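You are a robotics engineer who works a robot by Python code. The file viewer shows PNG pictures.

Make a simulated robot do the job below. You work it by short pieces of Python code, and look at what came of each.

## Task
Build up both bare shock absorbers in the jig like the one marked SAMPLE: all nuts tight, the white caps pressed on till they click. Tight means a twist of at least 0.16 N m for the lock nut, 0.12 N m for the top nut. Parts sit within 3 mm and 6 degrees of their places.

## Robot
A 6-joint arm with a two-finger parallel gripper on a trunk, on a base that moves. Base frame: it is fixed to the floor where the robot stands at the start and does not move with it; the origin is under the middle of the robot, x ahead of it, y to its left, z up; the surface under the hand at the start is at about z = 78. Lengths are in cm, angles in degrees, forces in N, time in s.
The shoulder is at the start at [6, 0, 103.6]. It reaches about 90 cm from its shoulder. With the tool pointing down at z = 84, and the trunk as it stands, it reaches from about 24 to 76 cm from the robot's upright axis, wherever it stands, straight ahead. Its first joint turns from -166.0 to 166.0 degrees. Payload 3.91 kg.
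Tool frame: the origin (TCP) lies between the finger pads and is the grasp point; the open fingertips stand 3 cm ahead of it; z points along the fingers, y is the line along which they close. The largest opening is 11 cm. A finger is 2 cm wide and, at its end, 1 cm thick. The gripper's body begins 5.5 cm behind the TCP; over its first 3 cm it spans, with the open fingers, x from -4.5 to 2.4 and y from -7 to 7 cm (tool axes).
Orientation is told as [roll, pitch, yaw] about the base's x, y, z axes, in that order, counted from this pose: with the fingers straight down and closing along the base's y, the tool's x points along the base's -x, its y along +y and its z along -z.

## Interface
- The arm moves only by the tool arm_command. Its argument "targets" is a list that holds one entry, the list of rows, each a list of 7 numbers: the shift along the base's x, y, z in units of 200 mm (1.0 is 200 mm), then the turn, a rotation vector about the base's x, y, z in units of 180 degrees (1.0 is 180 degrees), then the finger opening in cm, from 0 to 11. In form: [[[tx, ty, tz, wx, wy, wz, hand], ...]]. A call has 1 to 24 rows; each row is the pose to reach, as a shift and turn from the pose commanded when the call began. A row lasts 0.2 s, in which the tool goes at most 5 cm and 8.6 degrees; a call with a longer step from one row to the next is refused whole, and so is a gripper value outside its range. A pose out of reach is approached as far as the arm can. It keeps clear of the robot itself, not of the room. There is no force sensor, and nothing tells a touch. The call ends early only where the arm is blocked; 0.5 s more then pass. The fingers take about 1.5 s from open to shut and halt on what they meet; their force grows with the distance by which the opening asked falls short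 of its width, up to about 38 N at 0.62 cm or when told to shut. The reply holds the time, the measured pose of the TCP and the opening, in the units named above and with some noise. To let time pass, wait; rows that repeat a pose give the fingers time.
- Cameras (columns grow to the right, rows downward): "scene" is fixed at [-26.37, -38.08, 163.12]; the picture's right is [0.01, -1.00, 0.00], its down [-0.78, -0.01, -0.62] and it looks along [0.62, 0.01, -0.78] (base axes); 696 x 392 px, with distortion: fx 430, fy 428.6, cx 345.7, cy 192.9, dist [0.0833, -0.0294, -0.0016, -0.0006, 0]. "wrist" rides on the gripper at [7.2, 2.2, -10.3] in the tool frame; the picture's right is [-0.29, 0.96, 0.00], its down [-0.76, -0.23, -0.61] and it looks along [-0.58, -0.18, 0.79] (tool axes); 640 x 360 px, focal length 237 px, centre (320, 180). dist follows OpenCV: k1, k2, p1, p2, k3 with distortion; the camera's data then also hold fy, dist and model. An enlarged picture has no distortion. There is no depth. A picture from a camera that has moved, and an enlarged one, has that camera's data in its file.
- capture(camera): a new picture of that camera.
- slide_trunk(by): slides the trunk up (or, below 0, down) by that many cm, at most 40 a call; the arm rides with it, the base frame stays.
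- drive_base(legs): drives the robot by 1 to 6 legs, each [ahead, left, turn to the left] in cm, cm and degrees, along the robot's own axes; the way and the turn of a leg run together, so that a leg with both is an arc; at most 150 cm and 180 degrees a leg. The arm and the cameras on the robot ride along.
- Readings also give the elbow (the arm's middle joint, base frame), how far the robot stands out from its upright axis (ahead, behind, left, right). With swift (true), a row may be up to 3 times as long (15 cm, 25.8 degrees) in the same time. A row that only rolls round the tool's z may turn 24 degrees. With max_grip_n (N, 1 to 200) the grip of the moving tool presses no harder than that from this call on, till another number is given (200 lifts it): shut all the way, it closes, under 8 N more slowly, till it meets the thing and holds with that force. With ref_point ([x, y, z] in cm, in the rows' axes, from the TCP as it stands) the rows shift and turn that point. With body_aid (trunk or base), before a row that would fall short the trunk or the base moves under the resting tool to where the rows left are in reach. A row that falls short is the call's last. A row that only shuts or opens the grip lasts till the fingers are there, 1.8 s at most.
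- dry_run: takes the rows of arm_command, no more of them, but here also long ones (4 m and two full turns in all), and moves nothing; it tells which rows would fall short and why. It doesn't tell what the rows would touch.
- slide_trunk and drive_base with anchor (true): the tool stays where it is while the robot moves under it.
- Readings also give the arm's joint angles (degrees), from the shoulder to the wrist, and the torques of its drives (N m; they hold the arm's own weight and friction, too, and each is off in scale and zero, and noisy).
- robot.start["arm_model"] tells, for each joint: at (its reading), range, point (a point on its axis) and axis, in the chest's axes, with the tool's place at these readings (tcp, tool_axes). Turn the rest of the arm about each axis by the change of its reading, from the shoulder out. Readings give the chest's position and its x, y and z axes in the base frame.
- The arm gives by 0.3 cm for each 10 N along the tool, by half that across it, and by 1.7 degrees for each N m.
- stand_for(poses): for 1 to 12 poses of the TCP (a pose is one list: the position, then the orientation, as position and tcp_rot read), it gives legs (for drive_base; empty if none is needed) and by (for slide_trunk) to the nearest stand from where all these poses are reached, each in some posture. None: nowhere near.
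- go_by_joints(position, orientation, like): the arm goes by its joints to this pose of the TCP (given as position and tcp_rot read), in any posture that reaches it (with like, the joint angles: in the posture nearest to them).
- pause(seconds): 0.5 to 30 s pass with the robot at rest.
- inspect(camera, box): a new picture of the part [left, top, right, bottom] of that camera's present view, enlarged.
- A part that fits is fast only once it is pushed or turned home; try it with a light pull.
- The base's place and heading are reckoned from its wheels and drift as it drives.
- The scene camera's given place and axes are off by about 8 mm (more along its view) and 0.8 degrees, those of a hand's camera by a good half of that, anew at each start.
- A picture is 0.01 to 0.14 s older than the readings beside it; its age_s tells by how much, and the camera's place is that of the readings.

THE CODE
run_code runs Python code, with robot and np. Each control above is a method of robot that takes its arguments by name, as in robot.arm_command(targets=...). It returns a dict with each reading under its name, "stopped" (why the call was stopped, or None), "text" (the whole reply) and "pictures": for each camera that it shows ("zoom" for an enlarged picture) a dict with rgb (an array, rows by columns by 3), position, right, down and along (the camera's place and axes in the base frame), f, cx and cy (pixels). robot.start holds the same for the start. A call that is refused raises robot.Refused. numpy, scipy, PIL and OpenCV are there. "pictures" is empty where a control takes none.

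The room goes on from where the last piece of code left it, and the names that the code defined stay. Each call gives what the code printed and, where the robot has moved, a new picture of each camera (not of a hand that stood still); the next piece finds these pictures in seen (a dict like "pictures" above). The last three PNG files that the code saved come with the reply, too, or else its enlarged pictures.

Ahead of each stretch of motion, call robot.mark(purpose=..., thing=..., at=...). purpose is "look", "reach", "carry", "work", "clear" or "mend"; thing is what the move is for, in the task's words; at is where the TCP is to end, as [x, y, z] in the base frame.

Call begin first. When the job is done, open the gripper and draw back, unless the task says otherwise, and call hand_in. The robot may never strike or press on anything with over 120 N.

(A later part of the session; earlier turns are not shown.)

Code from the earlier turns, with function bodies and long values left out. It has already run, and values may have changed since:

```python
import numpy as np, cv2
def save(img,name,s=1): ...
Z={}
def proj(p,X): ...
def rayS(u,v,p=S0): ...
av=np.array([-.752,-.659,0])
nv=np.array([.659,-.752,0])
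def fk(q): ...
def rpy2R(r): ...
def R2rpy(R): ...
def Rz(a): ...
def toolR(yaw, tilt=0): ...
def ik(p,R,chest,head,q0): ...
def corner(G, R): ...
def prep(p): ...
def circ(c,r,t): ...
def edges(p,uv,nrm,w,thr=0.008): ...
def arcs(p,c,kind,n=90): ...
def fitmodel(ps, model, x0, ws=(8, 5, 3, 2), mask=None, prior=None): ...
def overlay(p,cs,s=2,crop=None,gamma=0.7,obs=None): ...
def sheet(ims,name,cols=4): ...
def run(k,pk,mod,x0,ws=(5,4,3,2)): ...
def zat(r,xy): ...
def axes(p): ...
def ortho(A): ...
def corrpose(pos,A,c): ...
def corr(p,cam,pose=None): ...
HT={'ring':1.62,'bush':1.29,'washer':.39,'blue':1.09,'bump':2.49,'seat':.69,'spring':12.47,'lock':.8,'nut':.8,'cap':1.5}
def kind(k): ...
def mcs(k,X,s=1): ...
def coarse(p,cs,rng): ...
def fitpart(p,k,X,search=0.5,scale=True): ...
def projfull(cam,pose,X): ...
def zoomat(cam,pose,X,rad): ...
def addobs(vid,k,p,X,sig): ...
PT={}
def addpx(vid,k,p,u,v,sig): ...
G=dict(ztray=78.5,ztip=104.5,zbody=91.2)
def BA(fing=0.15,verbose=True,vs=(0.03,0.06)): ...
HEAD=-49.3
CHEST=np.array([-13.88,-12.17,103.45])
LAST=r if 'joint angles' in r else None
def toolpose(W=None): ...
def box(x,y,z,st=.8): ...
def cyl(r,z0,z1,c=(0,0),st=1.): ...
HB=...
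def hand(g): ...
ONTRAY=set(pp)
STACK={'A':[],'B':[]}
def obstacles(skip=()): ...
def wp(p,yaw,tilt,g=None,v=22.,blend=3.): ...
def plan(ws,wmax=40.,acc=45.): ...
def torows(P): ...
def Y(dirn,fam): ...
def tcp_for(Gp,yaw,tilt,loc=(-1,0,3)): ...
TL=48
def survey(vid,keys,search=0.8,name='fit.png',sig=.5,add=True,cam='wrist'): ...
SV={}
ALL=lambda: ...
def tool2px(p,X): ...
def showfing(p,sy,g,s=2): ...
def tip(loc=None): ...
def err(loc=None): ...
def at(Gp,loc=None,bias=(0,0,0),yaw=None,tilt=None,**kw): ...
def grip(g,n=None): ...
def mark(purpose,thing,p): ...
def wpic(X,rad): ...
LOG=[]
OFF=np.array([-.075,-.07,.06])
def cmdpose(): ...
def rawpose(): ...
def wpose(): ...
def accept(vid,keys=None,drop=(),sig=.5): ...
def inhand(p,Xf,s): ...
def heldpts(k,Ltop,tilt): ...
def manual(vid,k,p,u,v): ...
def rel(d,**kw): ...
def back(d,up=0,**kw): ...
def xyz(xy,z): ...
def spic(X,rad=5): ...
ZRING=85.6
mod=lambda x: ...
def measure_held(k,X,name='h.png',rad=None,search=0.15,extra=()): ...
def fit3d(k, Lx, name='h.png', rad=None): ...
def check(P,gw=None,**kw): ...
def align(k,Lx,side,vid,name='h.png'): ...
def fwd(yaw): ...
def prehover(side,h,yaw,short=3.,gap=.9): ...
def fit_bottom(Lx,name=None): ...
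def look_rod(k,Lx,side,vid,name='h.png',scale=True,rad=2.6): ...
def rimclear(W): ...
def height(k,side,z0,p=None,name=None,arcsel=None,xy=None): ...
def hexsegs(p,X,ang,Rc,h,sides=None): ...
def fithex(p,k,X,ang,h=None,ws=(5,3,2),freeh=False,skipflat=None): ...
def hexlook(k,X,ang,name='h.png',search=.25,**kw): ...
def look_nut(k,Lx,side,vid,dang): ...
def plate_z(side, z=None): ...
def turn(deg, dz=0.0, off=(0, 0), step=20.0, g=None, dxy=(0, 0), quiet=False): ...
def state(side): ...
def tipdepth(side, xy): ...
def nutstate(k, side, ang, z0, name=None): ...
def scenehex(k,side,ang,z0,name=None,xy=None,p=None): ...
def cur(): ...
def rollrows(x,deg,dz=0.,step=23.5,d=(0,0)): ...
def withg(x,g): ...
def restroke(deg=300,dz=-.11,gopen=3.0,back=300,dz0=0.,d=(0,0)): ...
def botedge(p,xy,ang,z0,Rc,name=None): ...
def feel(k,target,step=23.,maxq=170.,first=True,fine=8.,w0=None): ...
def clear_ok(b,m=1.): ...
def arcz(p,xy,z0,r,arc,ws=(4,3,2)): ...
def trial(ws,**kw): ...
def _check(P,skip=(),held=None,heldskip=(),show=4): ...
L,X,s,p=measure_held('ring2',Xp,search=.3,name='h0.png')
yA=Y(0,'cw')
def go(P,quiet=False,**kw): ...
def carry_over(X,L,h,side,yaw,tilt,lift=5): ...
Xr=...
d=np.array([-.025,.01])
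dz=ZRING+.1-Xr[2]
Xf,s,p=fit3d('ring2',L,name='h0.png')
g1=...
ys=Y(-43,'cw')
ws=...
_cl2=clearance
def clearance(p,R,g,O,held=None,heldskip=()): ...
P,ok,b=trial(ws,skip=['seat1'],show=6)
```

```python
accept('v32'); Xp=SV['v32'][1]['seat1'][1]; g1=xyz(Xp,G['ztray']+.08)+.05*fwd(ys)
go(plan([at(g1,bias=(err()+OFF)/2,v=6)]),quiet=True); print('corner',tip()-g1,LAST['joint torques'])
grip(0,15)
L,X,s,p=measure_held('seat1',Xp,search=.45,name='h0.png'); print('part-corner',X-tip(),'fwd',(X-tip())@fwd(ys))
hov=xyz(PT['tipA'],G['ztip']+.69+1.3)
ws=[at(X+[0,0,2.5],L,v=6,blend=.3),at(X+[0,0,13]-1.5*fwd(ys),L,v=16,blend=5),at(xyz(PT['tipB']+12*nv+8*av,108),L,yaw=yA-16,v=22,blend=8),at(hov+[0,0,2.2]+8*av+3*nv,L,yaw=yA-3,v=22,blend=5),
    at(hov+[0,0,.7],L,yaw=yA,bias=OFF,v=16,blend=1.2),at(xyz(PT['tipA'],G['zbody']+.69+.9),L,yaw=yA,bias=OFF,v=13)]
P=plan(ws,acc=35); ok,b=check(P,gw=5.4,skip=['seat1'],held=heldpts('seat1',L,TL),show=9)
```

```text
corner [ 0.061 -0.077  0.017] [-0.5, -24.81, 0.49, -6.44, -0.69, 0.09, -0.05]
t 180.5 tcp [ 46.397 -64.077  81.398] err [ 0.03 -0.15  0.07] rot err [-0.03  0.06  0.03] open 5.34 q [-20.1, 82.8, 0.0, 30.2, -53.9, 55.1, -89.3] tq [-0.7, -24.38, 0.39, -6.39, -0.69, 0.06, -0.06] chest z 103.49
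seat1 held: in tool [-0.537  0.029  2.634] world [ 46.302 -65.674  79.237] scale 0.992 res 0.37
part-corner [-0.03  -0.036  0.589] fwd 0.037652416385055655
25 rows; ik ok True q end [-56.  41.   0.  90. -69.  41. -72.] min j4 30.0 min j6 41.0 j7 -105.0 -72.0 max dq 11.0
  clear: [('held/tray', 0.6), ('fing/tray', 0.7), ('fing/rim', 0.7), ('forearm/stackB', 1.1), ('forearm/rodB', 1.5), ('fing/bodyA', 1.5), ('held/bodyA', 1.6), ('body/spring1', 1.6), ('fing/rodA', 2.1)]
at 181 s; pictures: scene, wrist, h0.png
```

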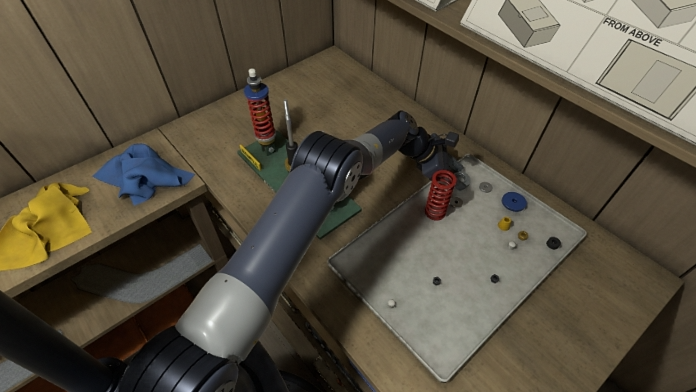

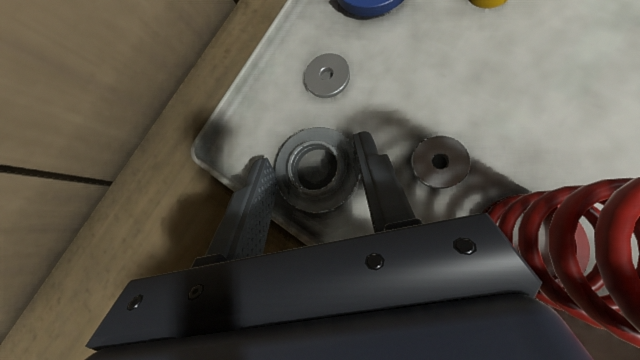

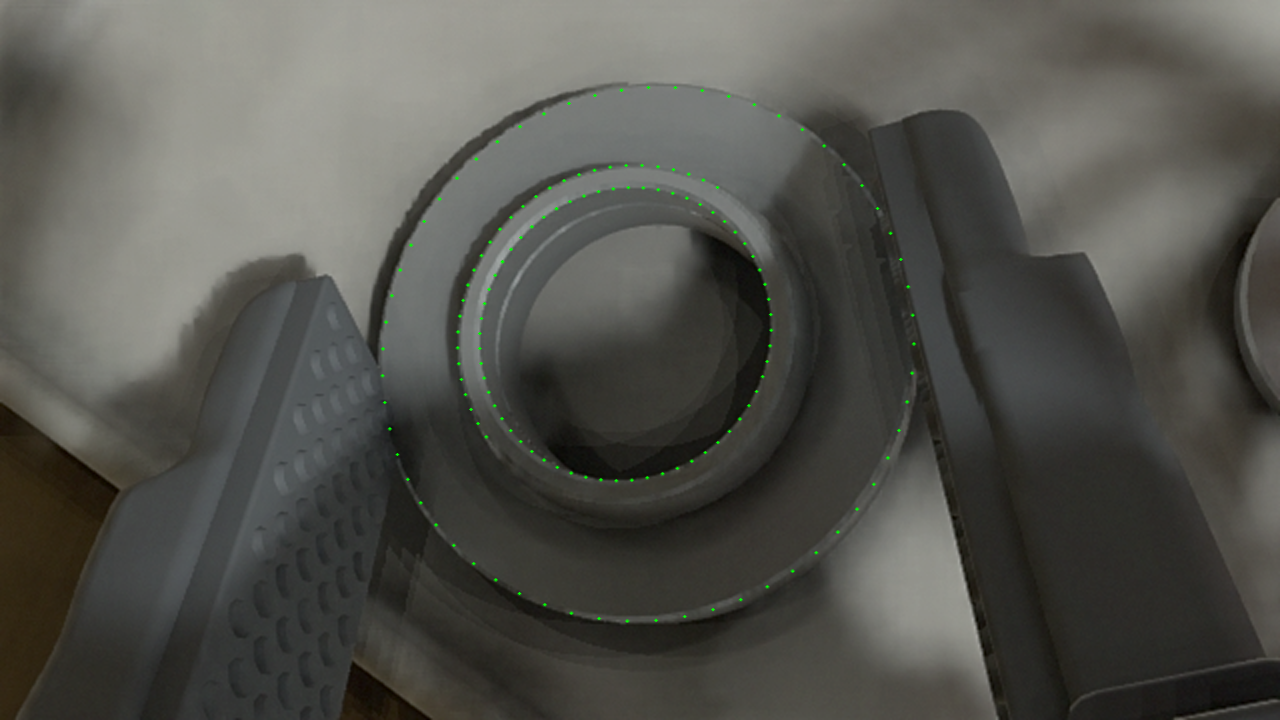

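```python
mark('carry','grey spring seat',at(xyz(PT['tipA'],86.3),L,yaw=yA)['p']); go(P); ONTRAY.discard('seat1'); Xr,Xb=align('seat1',L,'A','v33')
```

```text
t 186.2 tcp [ 44.437 -22.768  95.12 ] err [-0.013 -0.047  0.002] rot err [-0.04  0.23 -0.06] open 5.34 q [-56.4, 40.6, 0.0, 90.0, -68.5, 41.7, -72.6] tq [-0.7, -16.81, 0.39, -4.92, -0.66, 0.28, -0.01] chest z 103.51
held [ 0.011 -0.005  0.   ] 0.38 body [ 0.032 -0.122  0.   ] 0.29 held-body [0.028 0.14  1.529]
  tipA [-0.104 -0.093  0.   ] 0.954 0.17
at 186 s; pictures: scene, wrist, h.png
```

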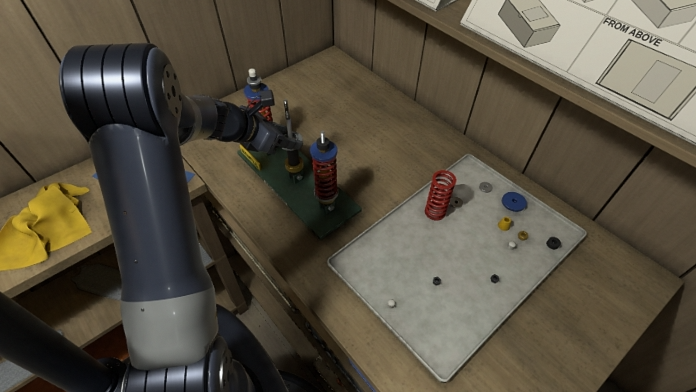

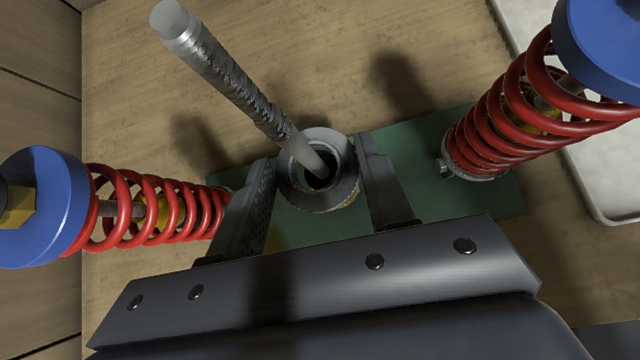

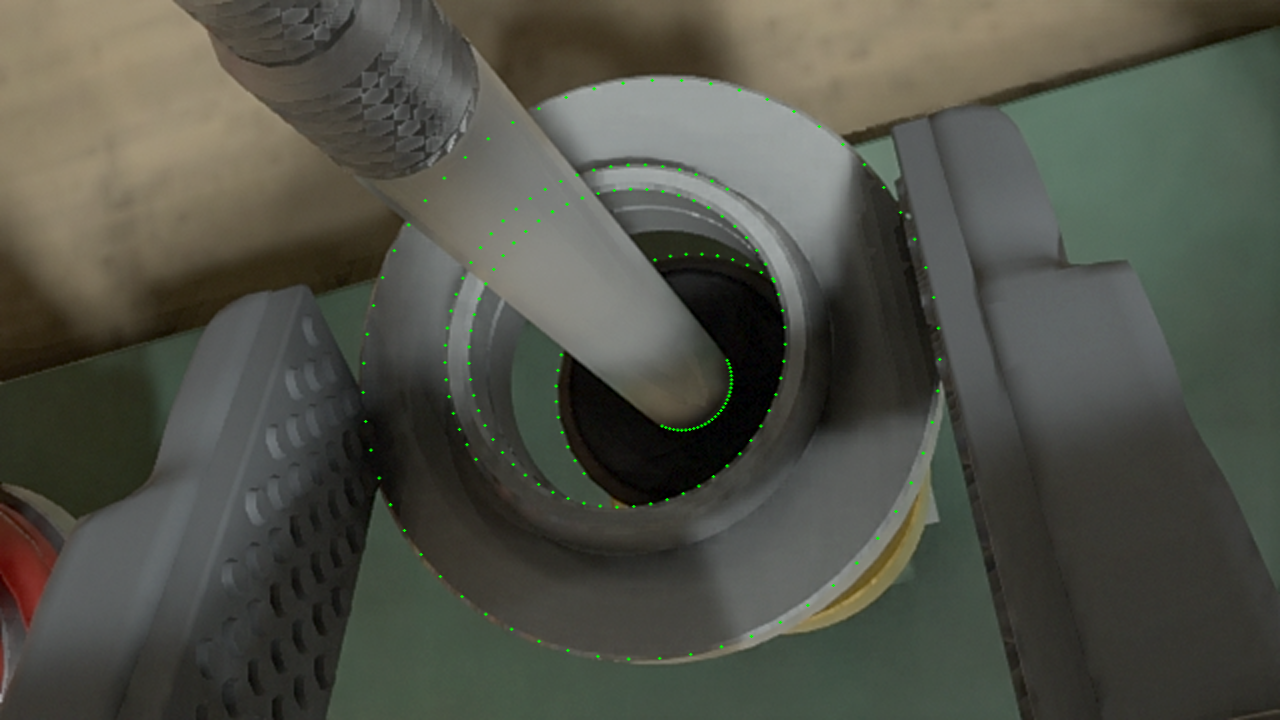

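```python
accept('v33',['tipA','bodyA'])
d=np.array([-.03,-.135]); dz=ZRING+.69+.05-Xr[2]
go(plan([rel([*d,-.5],v=3,blend=.3),rel([*d,-1.5],v=3,blend=.3),rel([*d,dz+.6],v=6,blend=.2),rel([*d,dz],v=3)]))
Xf,s,p=fit3d('seat1',L,name='h0.png')
ps=spic(xyz(PT['tipA'],86)); save(overlay(ps,mcs('seat',xyz(PT['tipA'],86.3)),2),'h2.png')
g1=xyz(PT['bump2'],G['ztray']+.2)
for tl in (48,53):
  for dn in (-18,-22,-26):
    yy=Y(dn,'cw'); R=toolR(yy,tl); p_=tcp_for(g1,yy,tl); c=clearance(p_,R,4.2,obstacles(['bump2'])); q,e=ik(p_,R,CHEST,HEAD,[0,70,0,55,-70,20,-100])
    pts=fk(q)[2]; a_,b_=[Rz(HEAD)@pts[i]+CHEST for i in (2,4)]
    print(tl,dn,q.round(0),[(k,round(float(v),2)) for k,v in sorted(c.items(),key=lambda a:a[1])[:4]],'wrist centre to spring',np.hypot(*(b_[:2]-PT['spring1'][:2])).round(1),b_[2].round(1))
```

```text
t 188.2 tcp [ 44.353 -22.929  88.638] err [-0.067 -0.073  0.135] rot err [-0.05  0.17 -0.04] open 5.34 q [-56.2, 48.5, 0.0, 90.9, -78.6, 39.0, -59.5] tq [-0.91, -17.25, 0.35, -4.32, -0.61, 0.56, 0.02] chest z 103.51
seat1 shift in hand [ 0.071 -0.03   0.   ] scale 0.995 res 0.59
48 -18 [  0.  68.   0.  64. -85.  13. -83.] [(('fing', 'tray'), 0.2), (('body', 'spring1'), 0.45), (('fing', 'lock2'), 0.58), (('fing', 'cap2'), 1.23)] wrist centre to spring 10.1 95.2
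48 -22 [ -1.  68.   0.  63. -81.  17. -84.] [(('body', 'spring1'), -0.42), (('fing', 'tray'), 0.2), (('fing', 'lock2'), 0.71), (('wrist', 'spring1'), 1.0)] wrist centre to spring 9.0 95.2
48 -26 [ -2.  69.   0.  62. -77.  21. -84.] [(('body', 'spring1'), -1.04), (('wrist', 'spring1'), 0.06), (('fing', 'tray'), 0.2), (('fing', 'lock2'), 0.86)] wrist centre to spring 7.9 95.2
53 -18 [  -0.   68.    0.   67. -115.   16.  -53.] [(('fing', 'tray'), 0.2), (('body', 'spring1'), 0.45), (('fing', 'lock2'), 0.7), (('fing', 'cap2'), 1.21)] wrist centre to spring 10.7 93.7
53 -22 [  -2.   69.    0.   66. -105.   19.  -59.] [(('body', 'spring1'), -0.48), (('fing', 'tray'), 0.2), (('fing', 'lock2'), 0.83), (('wrist', 'spring1'), 0.84)] wrist centre to spring 9.6 93.7
53 -26 [ -3.  69.   0.  65. -98.  23. -63.] [(('body', 'spring1'), -1.35), (('wrist', 'spring1'), -0.14), (('fing', 'tray'), 0.2), (('fing', 'lock2'), 0.99)] wrist centre to spring 8.5 93.7
at 188 s; pictures: scene, wrist, h0.png, h2.png
```

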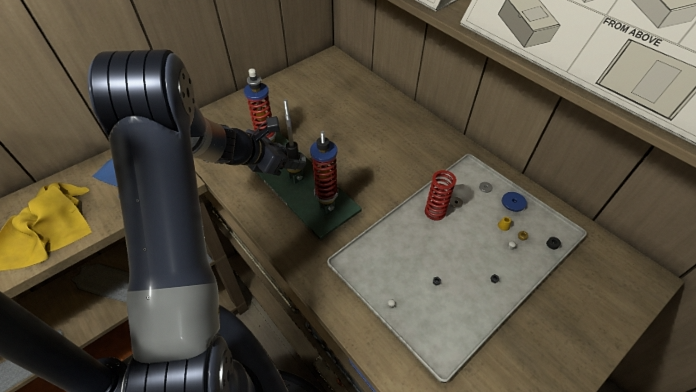

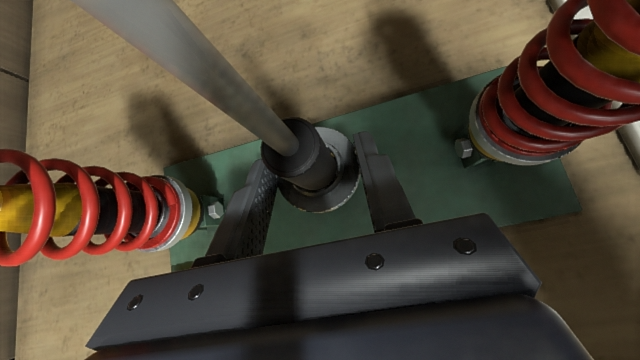

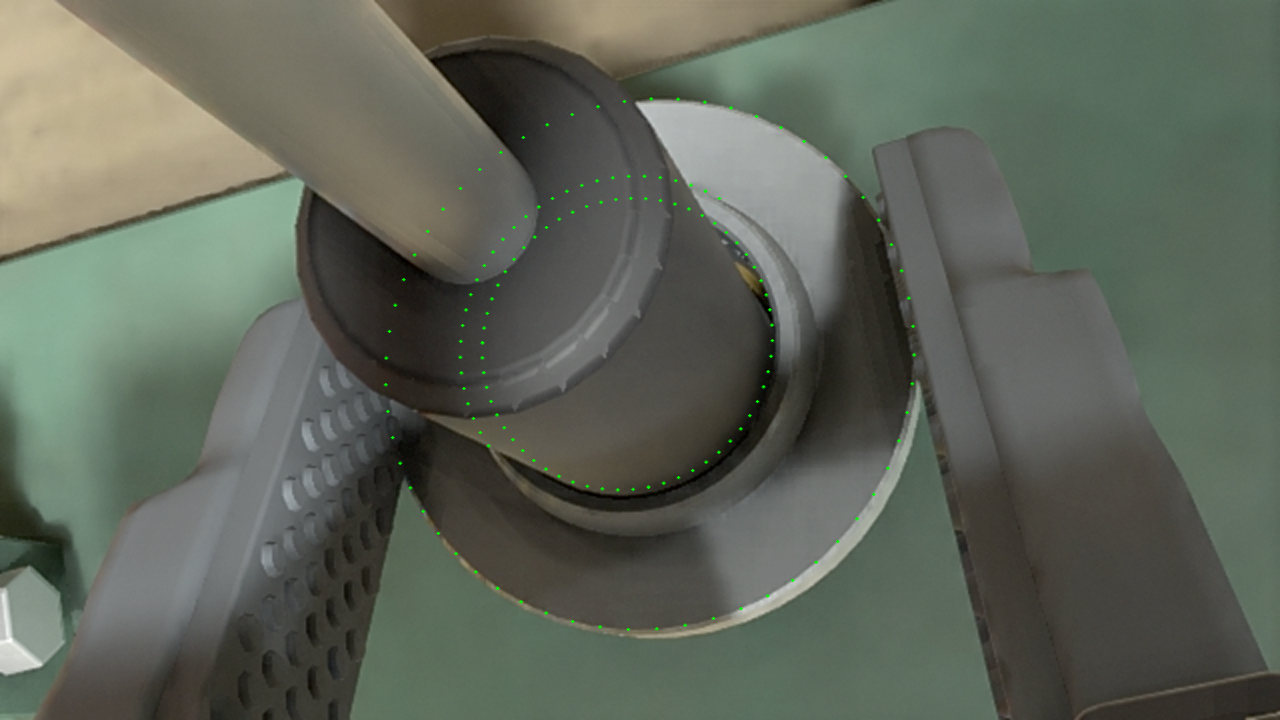

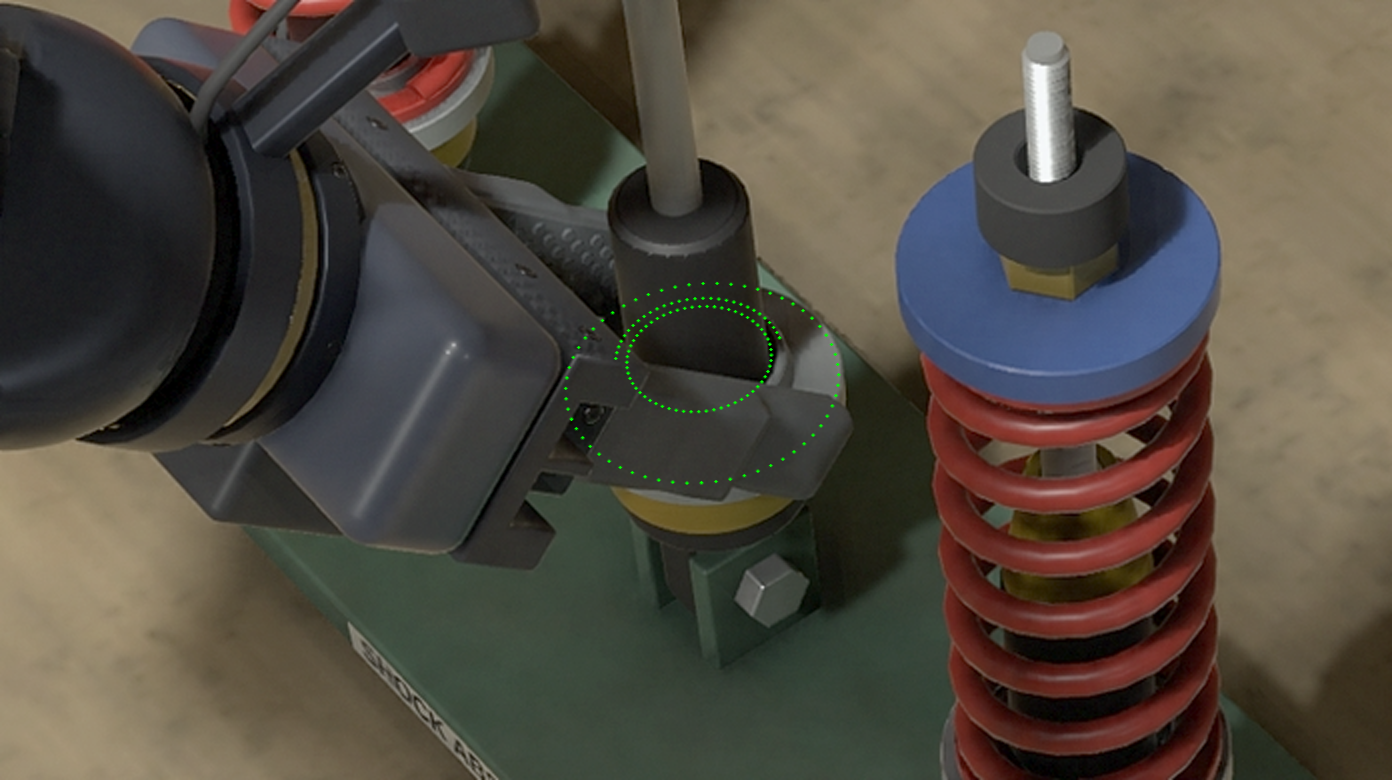

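```python
HB['body']=np.r_[box((-4.5,2.4),(-5.9,5.9),(-8.5,-5.5)),box((-4.5,3.2),(-5.9,5.9),(-11.5,-8.5))]
mark('clear','grey spring seat',back(5,4)['p']); grip(6.7); STACK['A']=[(2.8,86.3),(1.75,87)]
yb=Y(-17,'cw')
ws=[back(5.5,9,g=6.7,blend=5),at(xyz(PT['tipB']-6*nv-3*av,108.5),yaw=yA-3,g=5.5,blend=6),at(xyz(PT['tipB']+8*nv+16*av,104),yaw=yA-14,g=4.2,blend=8),at(g1+[0,0,13]-2*fwd(yb),yaw=yb-3,blend=6),at(g1+[0,0,3.6],yaw=yb,bias=OFF,v=12)]
P,ok,b=trial(ws,skip=['bump2'],show=9)
print(robot.dry_run(targets=[torows(P[:24])])['text'])
if ok and clear_ok(b,.6):
    mark('reach','yellow bump stop',tcp_for(g1,yb,TL)); go(P)
    survey('v34',['bump2','lock2','blue2','bush2'],search=.35)
    ps=spic(xyz(PT['tipA'],86)); save(overlay(ps,mcs('seat',xyz(PT['tipA'],86.3)),2),'h2.png')
```

```text
t 188.8 tcp [ 44.417 -22.963  88.603] err [-0.003 -0.107  0.1  ] rot err [-0.06  0.03 -0.03] open 6.72 q [-56.1, 48.6, 0.0, 90.9, -79.1, 39.0, -59.0] tq [-0.3, -18.08, 0.33, -4.29, -0.42, 0.44, -0.06] chest z 103.51
24 rows; ik ok True q end [  0.  64.   0.  66. -73.  13. -96.] min j4 66.0 min j6 13.0 j7 -111.0 -59.0 max dq 7.0
  clear: [('body/spring1', 0.9), ('fing/stackA', 1.6), ('fing/bodyA', 1.9), ('fing/rodB', 2.4), ('cam/rodA', 2.5), ('wrist/spring1', 2.6), ('fing/rodA', 2.8), ('fing/cap2', 3.0), ('fing/lock2', 3.1)]
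every row is in reach
t 194.1 tcp [ 31.811 -72.788  85.135] err [-0.137 -0.132  0.088] rot err [ 0.14  0.13 -0.1 ] open 4.22 q [0.1, 63.3, 0.0, 65.9, -71.5, 13.3, -97.4] tq [-0.61, -22.31, 0.37, -5.34, -0.13, -0.07, -0.05] chest z 103.5
  bump2 [-0.013 -0.073  0.   ] 0.989 0.27
  lock2 [-0.072  0.019  0.   ] 0.999 0.19
  blue2 [-0.069 -0.025  0.   ] 0.993 0.19
  bush2 [ 0.029 -0.014  0.   ] 0.99 0.16
at 194 s; pictures: scene, wrist, fit.png, h2.png
```

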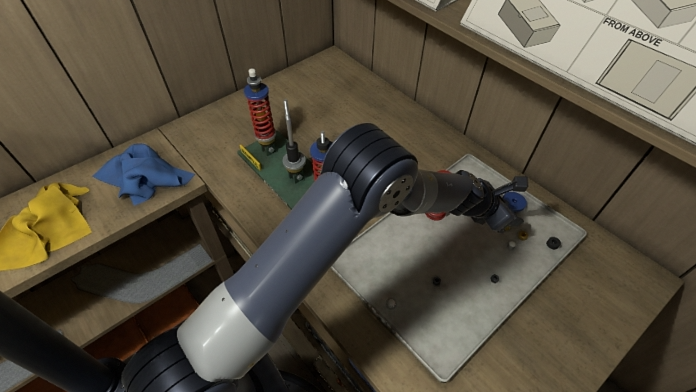

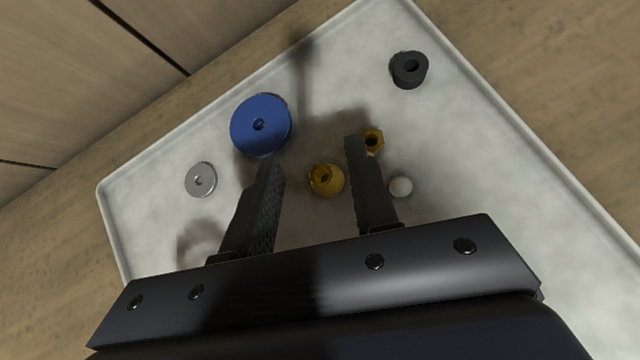

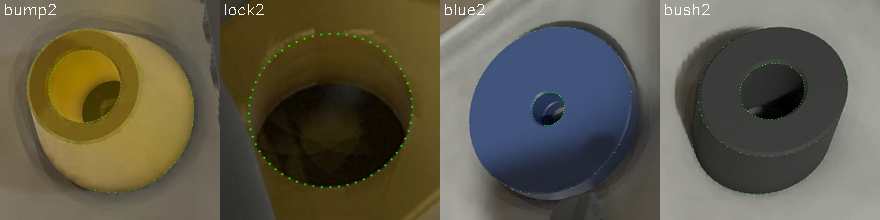

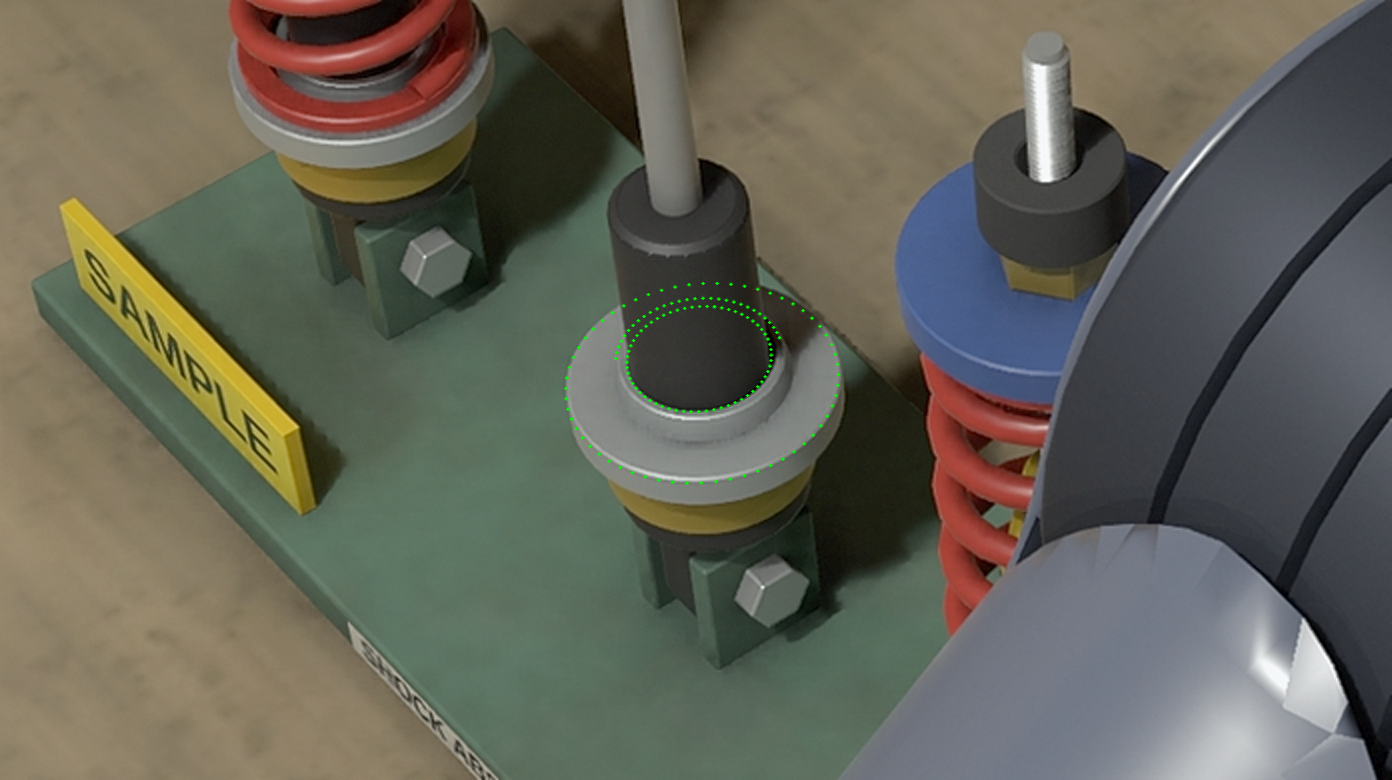

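```python
accept('v34',['bump2','blue2','bush2']); Z['cap2v']=wpic(PT['cap2'],1.5); Z['lock2v']=wpic(PT['lock2'],1.6)
Xp=SV['v34'][1]['bump2'][1]; g1=xyz(Xp,G['ztray']+.2)
go(plan([at(g1,bias=(err()+OFF)/2,v=5)]),quiet=True); print('corner',tip()-g1)
grip(0,15)
L,X,s,p=measure_held('bump2',Xp,search=.4,name='h0.png'); print('part-corner',X-tip())
ph=prehover('A',2.49,yA)
ws=[at(X+[0,0,4],L,v=8,blend=.5),at(X+[0,0,13.5]-2*fwd(yb),L,yaw=yb-4,v=16,blend=5),at(xyz(PT['tipB']+9*nv+15*av,107),L,yaw=yA-14,v=22,blend=8),at(ph+[0,0,2.2]+8*av,L,yaw=yA-3,v=22,blend=5),at(ph,L,yaw=yA,bias=OFF,v=14)]
P,ok,b=trial(ws,gw=2.5,skip=['bump2'],held=heldpts('bump2',L,TL),show=7)
if ok and clear_ok(b,.7) and abs(LAST['opening']-2.5)<.2 and abs(L[1])<.1 and np.hypot(*(X-tip())[:2])<.25:
    mark('carry','yellow bump stop',at(xyz(PT['tipA'],94),L,yaw=yA)['p']); go(P); ONTRAY.discard('bump2')
    Xr,Xt=look_rod('bump2',L,'A','v35')
```

```text
corner [ 0.047 -0.017 -0.048]
t 197.7 tcp [ 31.965 -72.804  81.458] err [-0.006 -0.103  0.022] rot err [ 0.01  0.09 -0.13] open 2.53 q [0.0, 67.6, 0.0, 64.8, -86.0, 12.7, -82.5] tq [-0.15, -21.9, 0.38, -5.3, -0.16, 0.11, -0.05] chest z 103.5
bump2 held: in tool [0.764 0.037 1.481] world [ 32.575 -74.295  81.033] scale 0.986 res 0.31
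part-corner [-0.009 -0.062  2.327]
22 rows; ik ok True q end [-60.  26.   0.  86. -53.  53. -92.] min j4 65.0 min j6 12.0 j7 -111.0 -82.0 max dq 7.0
  clear: [('held/tray', 0.8), ('fing/tray', 1.0), ('body/spring1', 1.0), ('held/rodA', 1.3), ('fing/lock2', 1.5), ('held/rodB', 2.0), ('wrist/spring1', 2.1)]
t 203.2 tcp [ 42.405 -20.577 108.454] err [-0.086 -0.145  0.057] rot err [ 0.01  0.05 -0.07] open 2.53 q [-59.6, 26.1, 0.0, 86.0, -53.3, 53.1, -92.4] tq [0.08, -14.28, 0.46, -6.51, -0.66, -0.02, -0.06] chest z 103.53
  tipA [-0.    -0.105  0.   ] 0.996 0.16
held shift [ 0.004 -0.001  0.   ] scale 0.986 0.52 tip [ 45.395 -24.127 104.643] tip-held [ 1.965 -2.301 -3.386] by scale [ 1.97  -2.304 -3.398]
at 203 s; pictures: scene, wrist, h0.png, h.png
```

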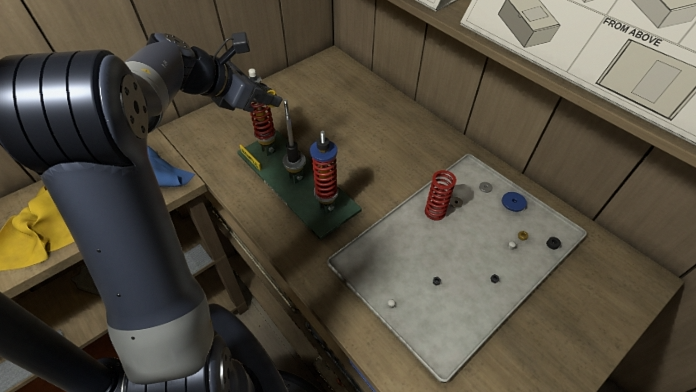

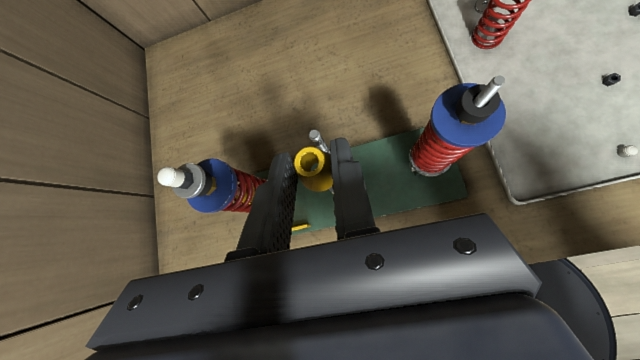

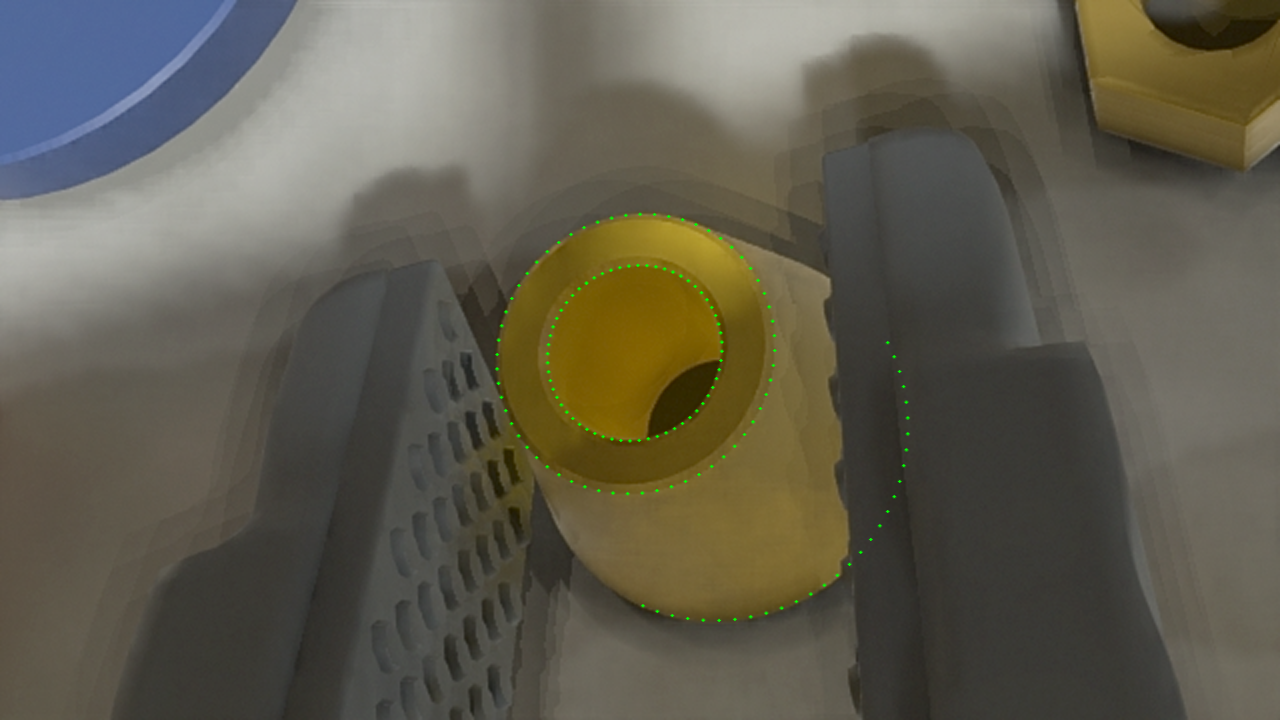

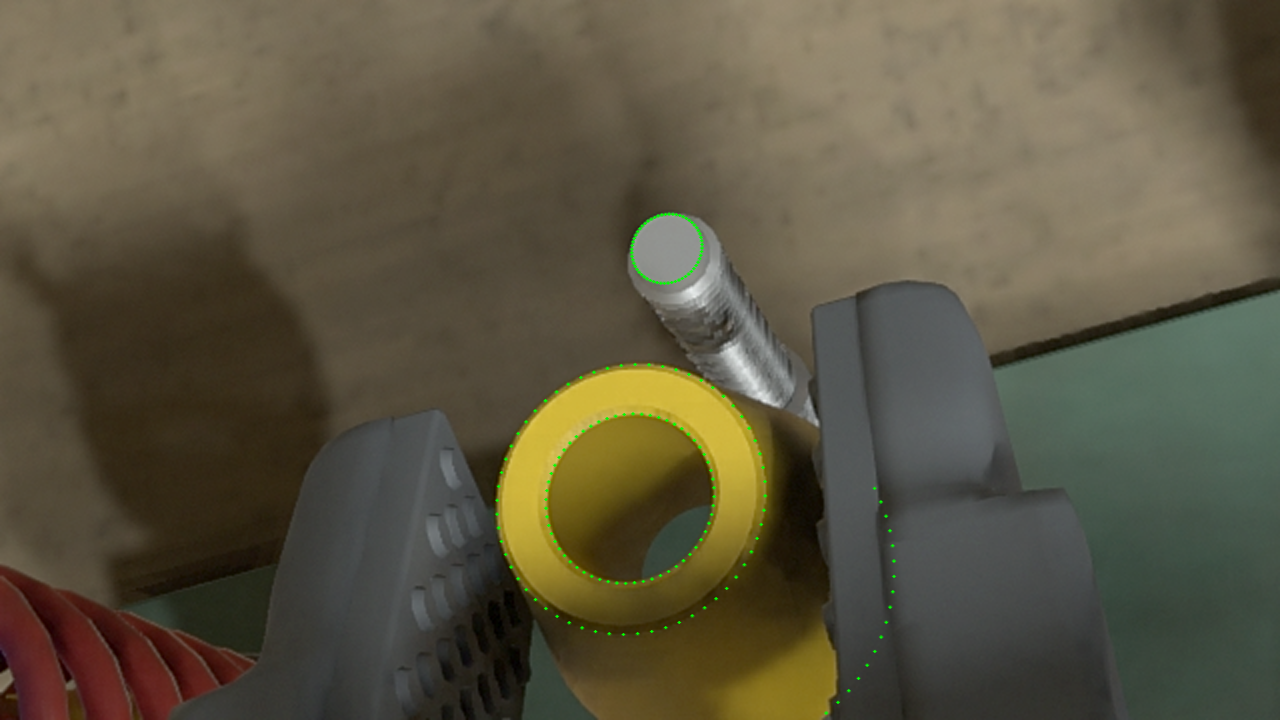

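```python
accept('v35'); d=(Xt-Xr)[:2]
go(plan([rel([*d,-.15],v=8,blend=.25),rel([*d,-1.3],v=3,blend=.3),rel([*d,-4.1],v=5)]))
Xr,Xt=look_rod('bump2',L,'A','v36',rad=1.6)
```

```text
t 205.1 tcp [ 44.349 -22.86  104.368] err [-0.107 -0.127  0.072] rot err [ 0.02  0.09 -0.06] open 2.54 q [-56.3, 31.4, 0.0, 85.9, -56.8, 47.7, -89.1] tq [-0.88, -14.73, 0.44, -5.92, -0.76, -0.01, 0.02] chest z 103.53
  tipA [-0.004 -0.121  0.   ] 0.993 0.25
held shift [ 0.003 -0.003  0.   ] scale 0.987 0.42 tip [ 45.392 -24.142 104.643] tip-held [ 0.018 -0.033  0.7  ] by scale [ 0.036 -0.037  0.654]
at 205 s; pictures: scene, wrist, h.png
```

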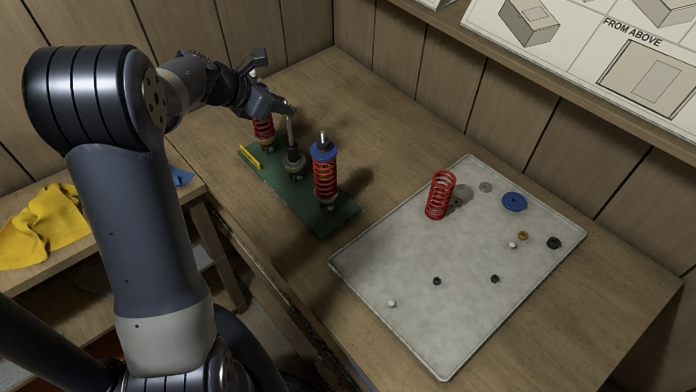

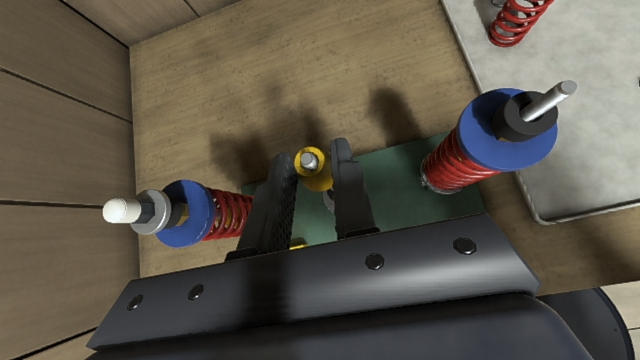

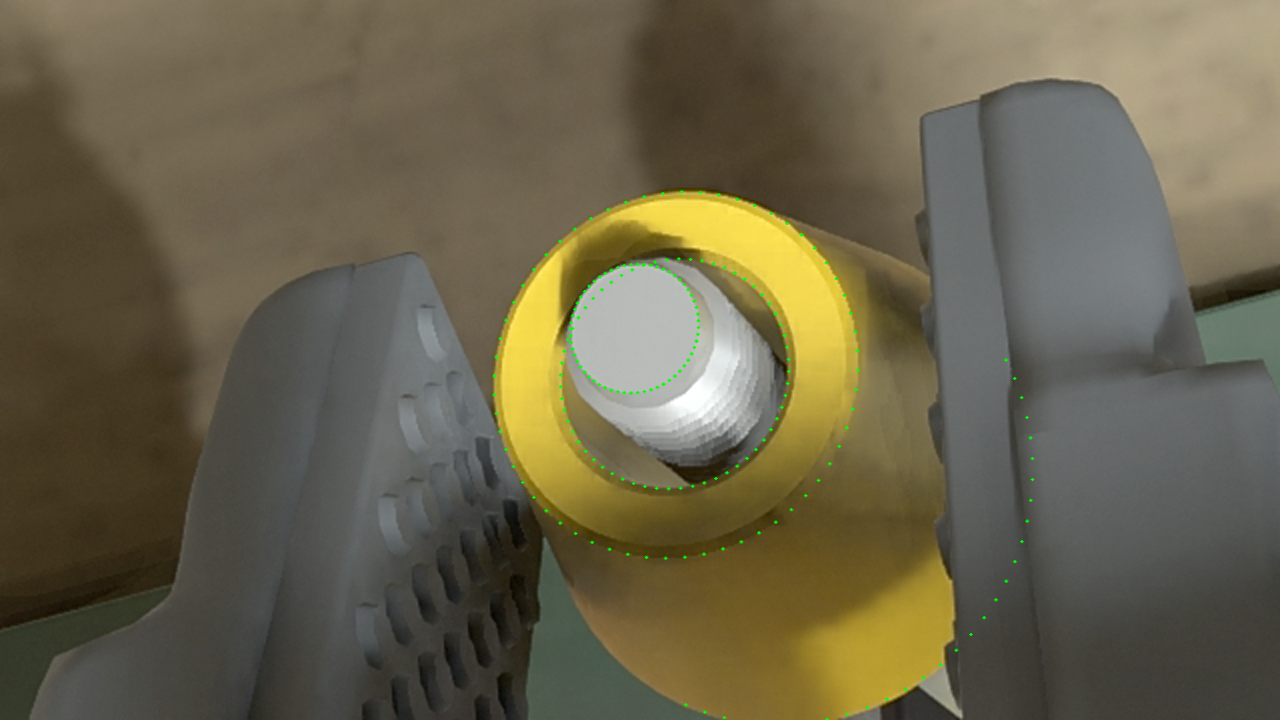

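```python
accept('v36'); z0=Xr[2]
go(plan([rel([.025,-.035,-.3],v=2,blend=.1),rel([.025,-.035,-1.0],v=2)]))
e=LOG[-1][4][2]-OFF[2]; print('z lag',e)
if e<.25 and LAST['joint torques'][1]<-13:
    dz=94.1-(z0-1.0)
    go(plan([rel([0,0,dz+.8],v=8,blend=.2),rel([0,0,dz],v=3)]))
Xf,s,p=fit3d('bump2',L,rad=2.6); print(tip(L))
ps=spic(xyz(PT['tipA'],92)); save(overlay(ps,mcs('bump',xyz(PT['tipA'],94.0)),2),'h2.png')
```

```text
t 206.1 tcp [ 44.495 -22.921 103.283] err [ 0.014 -0.153 -0.013] rot err [-0.06  0.05  0.  ] open 2.54 q [-56.2, 32.3, 0.0, 86.5, -58.0, 46.8, -87.4] tq [-0.3, -15.08, 0.37, -5.77, -0.76, 0.03, 0.02] chest z 103.53
z lag -0.13343424179636315
t 208.0 tcp [ 44.358 -22.869  94.593] err [-0.123 -0.101  0.139] rot err [-0.05  0.09 -0.09] open 2.44 q [-56.3, 41.2, 0.0, 90.2, -69.6, 41.4, -71.1] tq [-0.4, -13.64, 0.41, -4.74, -0.32, -0.09, -0.05] chest z 103.54
bump2 shift in hand [ 0.02  -0.057  0.   ] scale 0.983 res 0.32
[ 45.379 -24.117  94.169]
at 208 s; pictures: scene, wrist, h.png, h2.png
```

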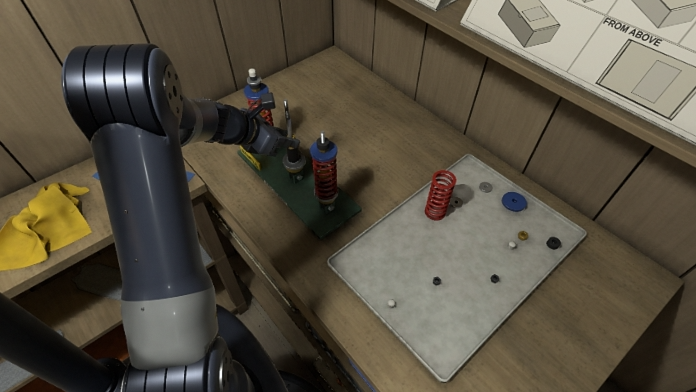

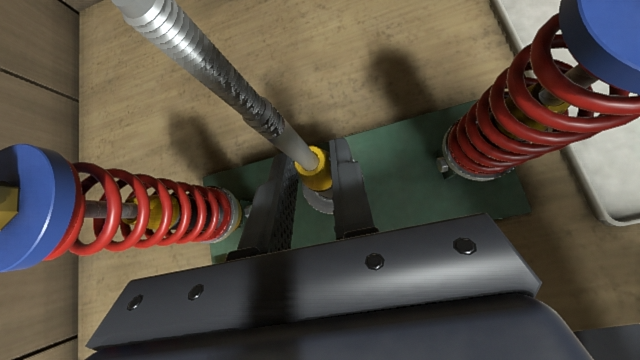

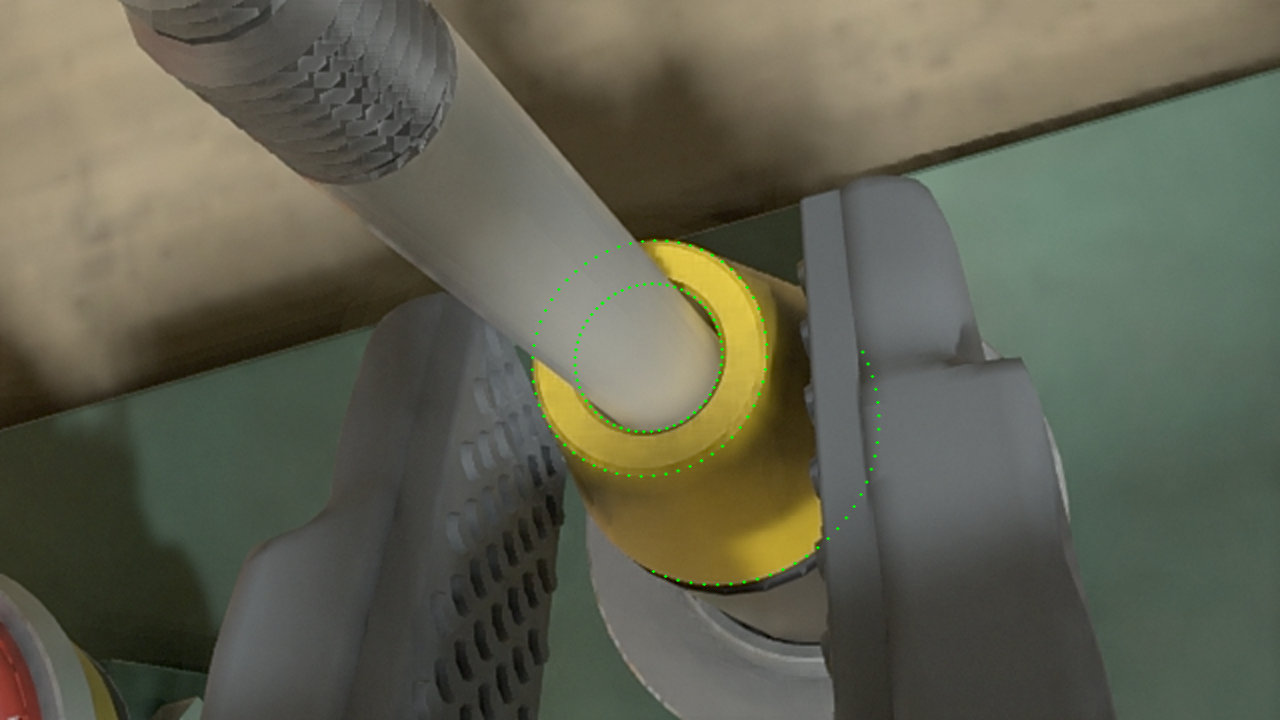

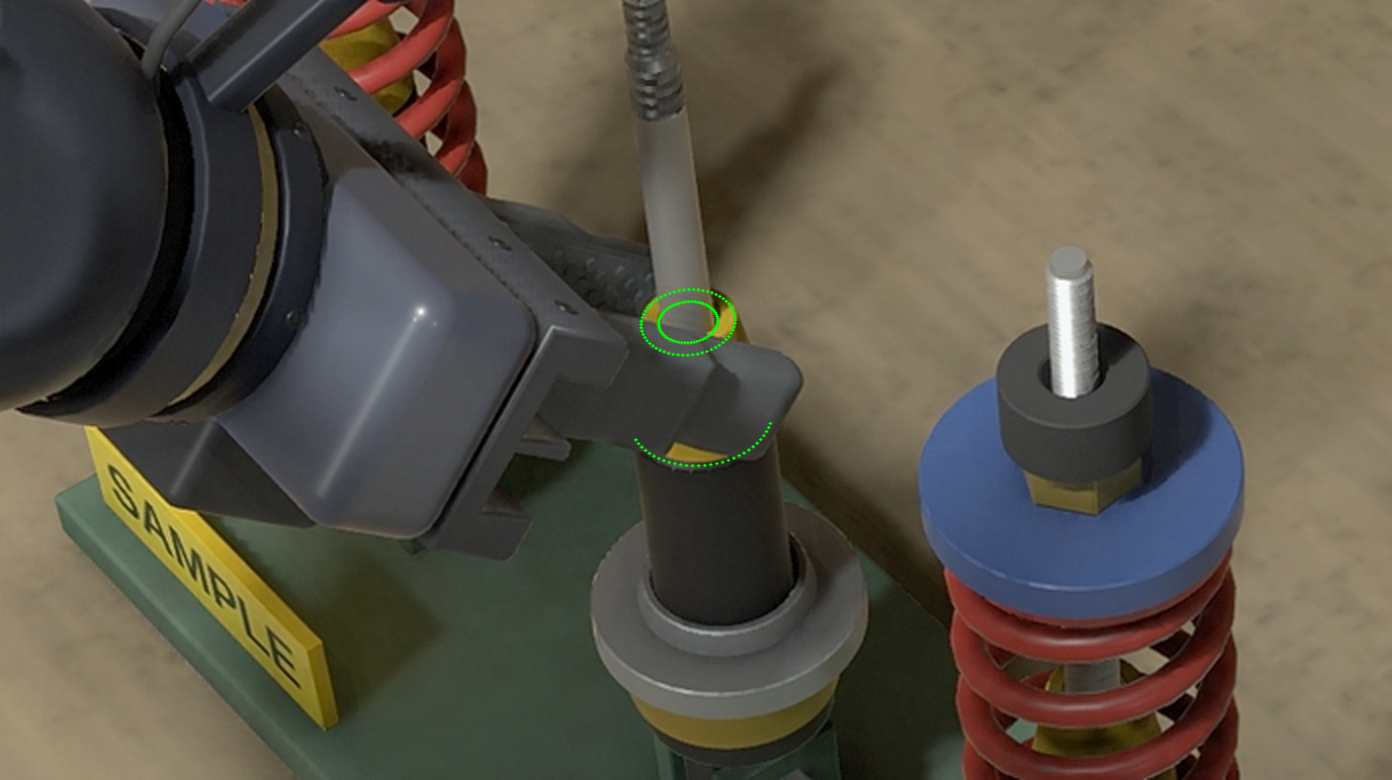

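```python
mark('clear','yellow bump stop',back(5,4)['p']); grip(4.2); STACK['A']=[(2.8,86.3),(1.75,87),(1.4,94.1)]
HT['spring']=12.4; PT['spring1'][2]=G['ztray']+12.33
ysp=Y(-15,'cw'); g1=xyz(PT['spring1'],G['ztray']+12.33-3.0)
ws=[back(5,6,g=5.5,blend=4),at(xyz(PT['tipB']-5*nv-3*av,108.5),yaw=yA-3,g=7,blend=6),at(xyz(PT['tipB']+8*nv+14*av,104),yaw=ysp+2,blend=8),at(g1+[0,0,3.8],yaw=ysp,bias=OFF,v=14)]
P,ok,b=trial(ws,show=7)
if ok and clear_ok(b,.6):
    mark('reach','red spring',tcp_for(g1,ysp,TL)); go(P)
    survey('v37',['spring1','washer2','washer1'],search=.35)
    ps=spic(xyz(PT['tipA'],92)); save(overlay(ps,mcs('bump',xyz(PT['tipA'],94.05)),2),'h2.png')
```

```text
t 208.7 tcp [ 44.503 -22.869  94.496] err [ 0.022 -0.101  0.042] rot err [-0.02  0.06 -0.1 ] open 4.17 q [-56.2, 41.5, 0.0, 90.1, -69.9, 41.3, -70.9] tq [-0.35, -16.45, 0.34, -4.9, -0.62, 0.29, 0.02] chest z 103.52
18 rows; ik ok True q end [-15.  44.   0.  85. -74.  23. -86.] min j4 85.0 min j6 23.0 j7 -101.0 -71.0 max dq 7.0
  clear: [('fing/stackA', 0.7), ('fing/spring1', 1.0), ('fing/bodyA', 1.2), ('fing/rodA', 1.6), ('fing/rodB', 1.9), ('cam/rodA', 4.0), ('body/rodA', 4.1)]
t 213.3 tcp [ 35.595 -56.893  94.393] err [0.08  0.197 0.016] rot err [0.25 0.14 0.11] open 7.05 q [-15.2, 44.0, 0.0, 85.2, -72.8, 22.8, -87.3] tq [-0.64, -18.07, 0.35, -5.29, -0.42, 0.18, 0.01] chest z 103.43
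  spring1 [0.086 0.    0.   ] 0.989 0.48
  washer2 [-0.035  0.071  0.   ] 1.0 0.51
  washer1 [-0.091  0.095  0.   ] 0.99 0.23
at 213 s; pictures: scene, wrist, fit.png, h2.png
```

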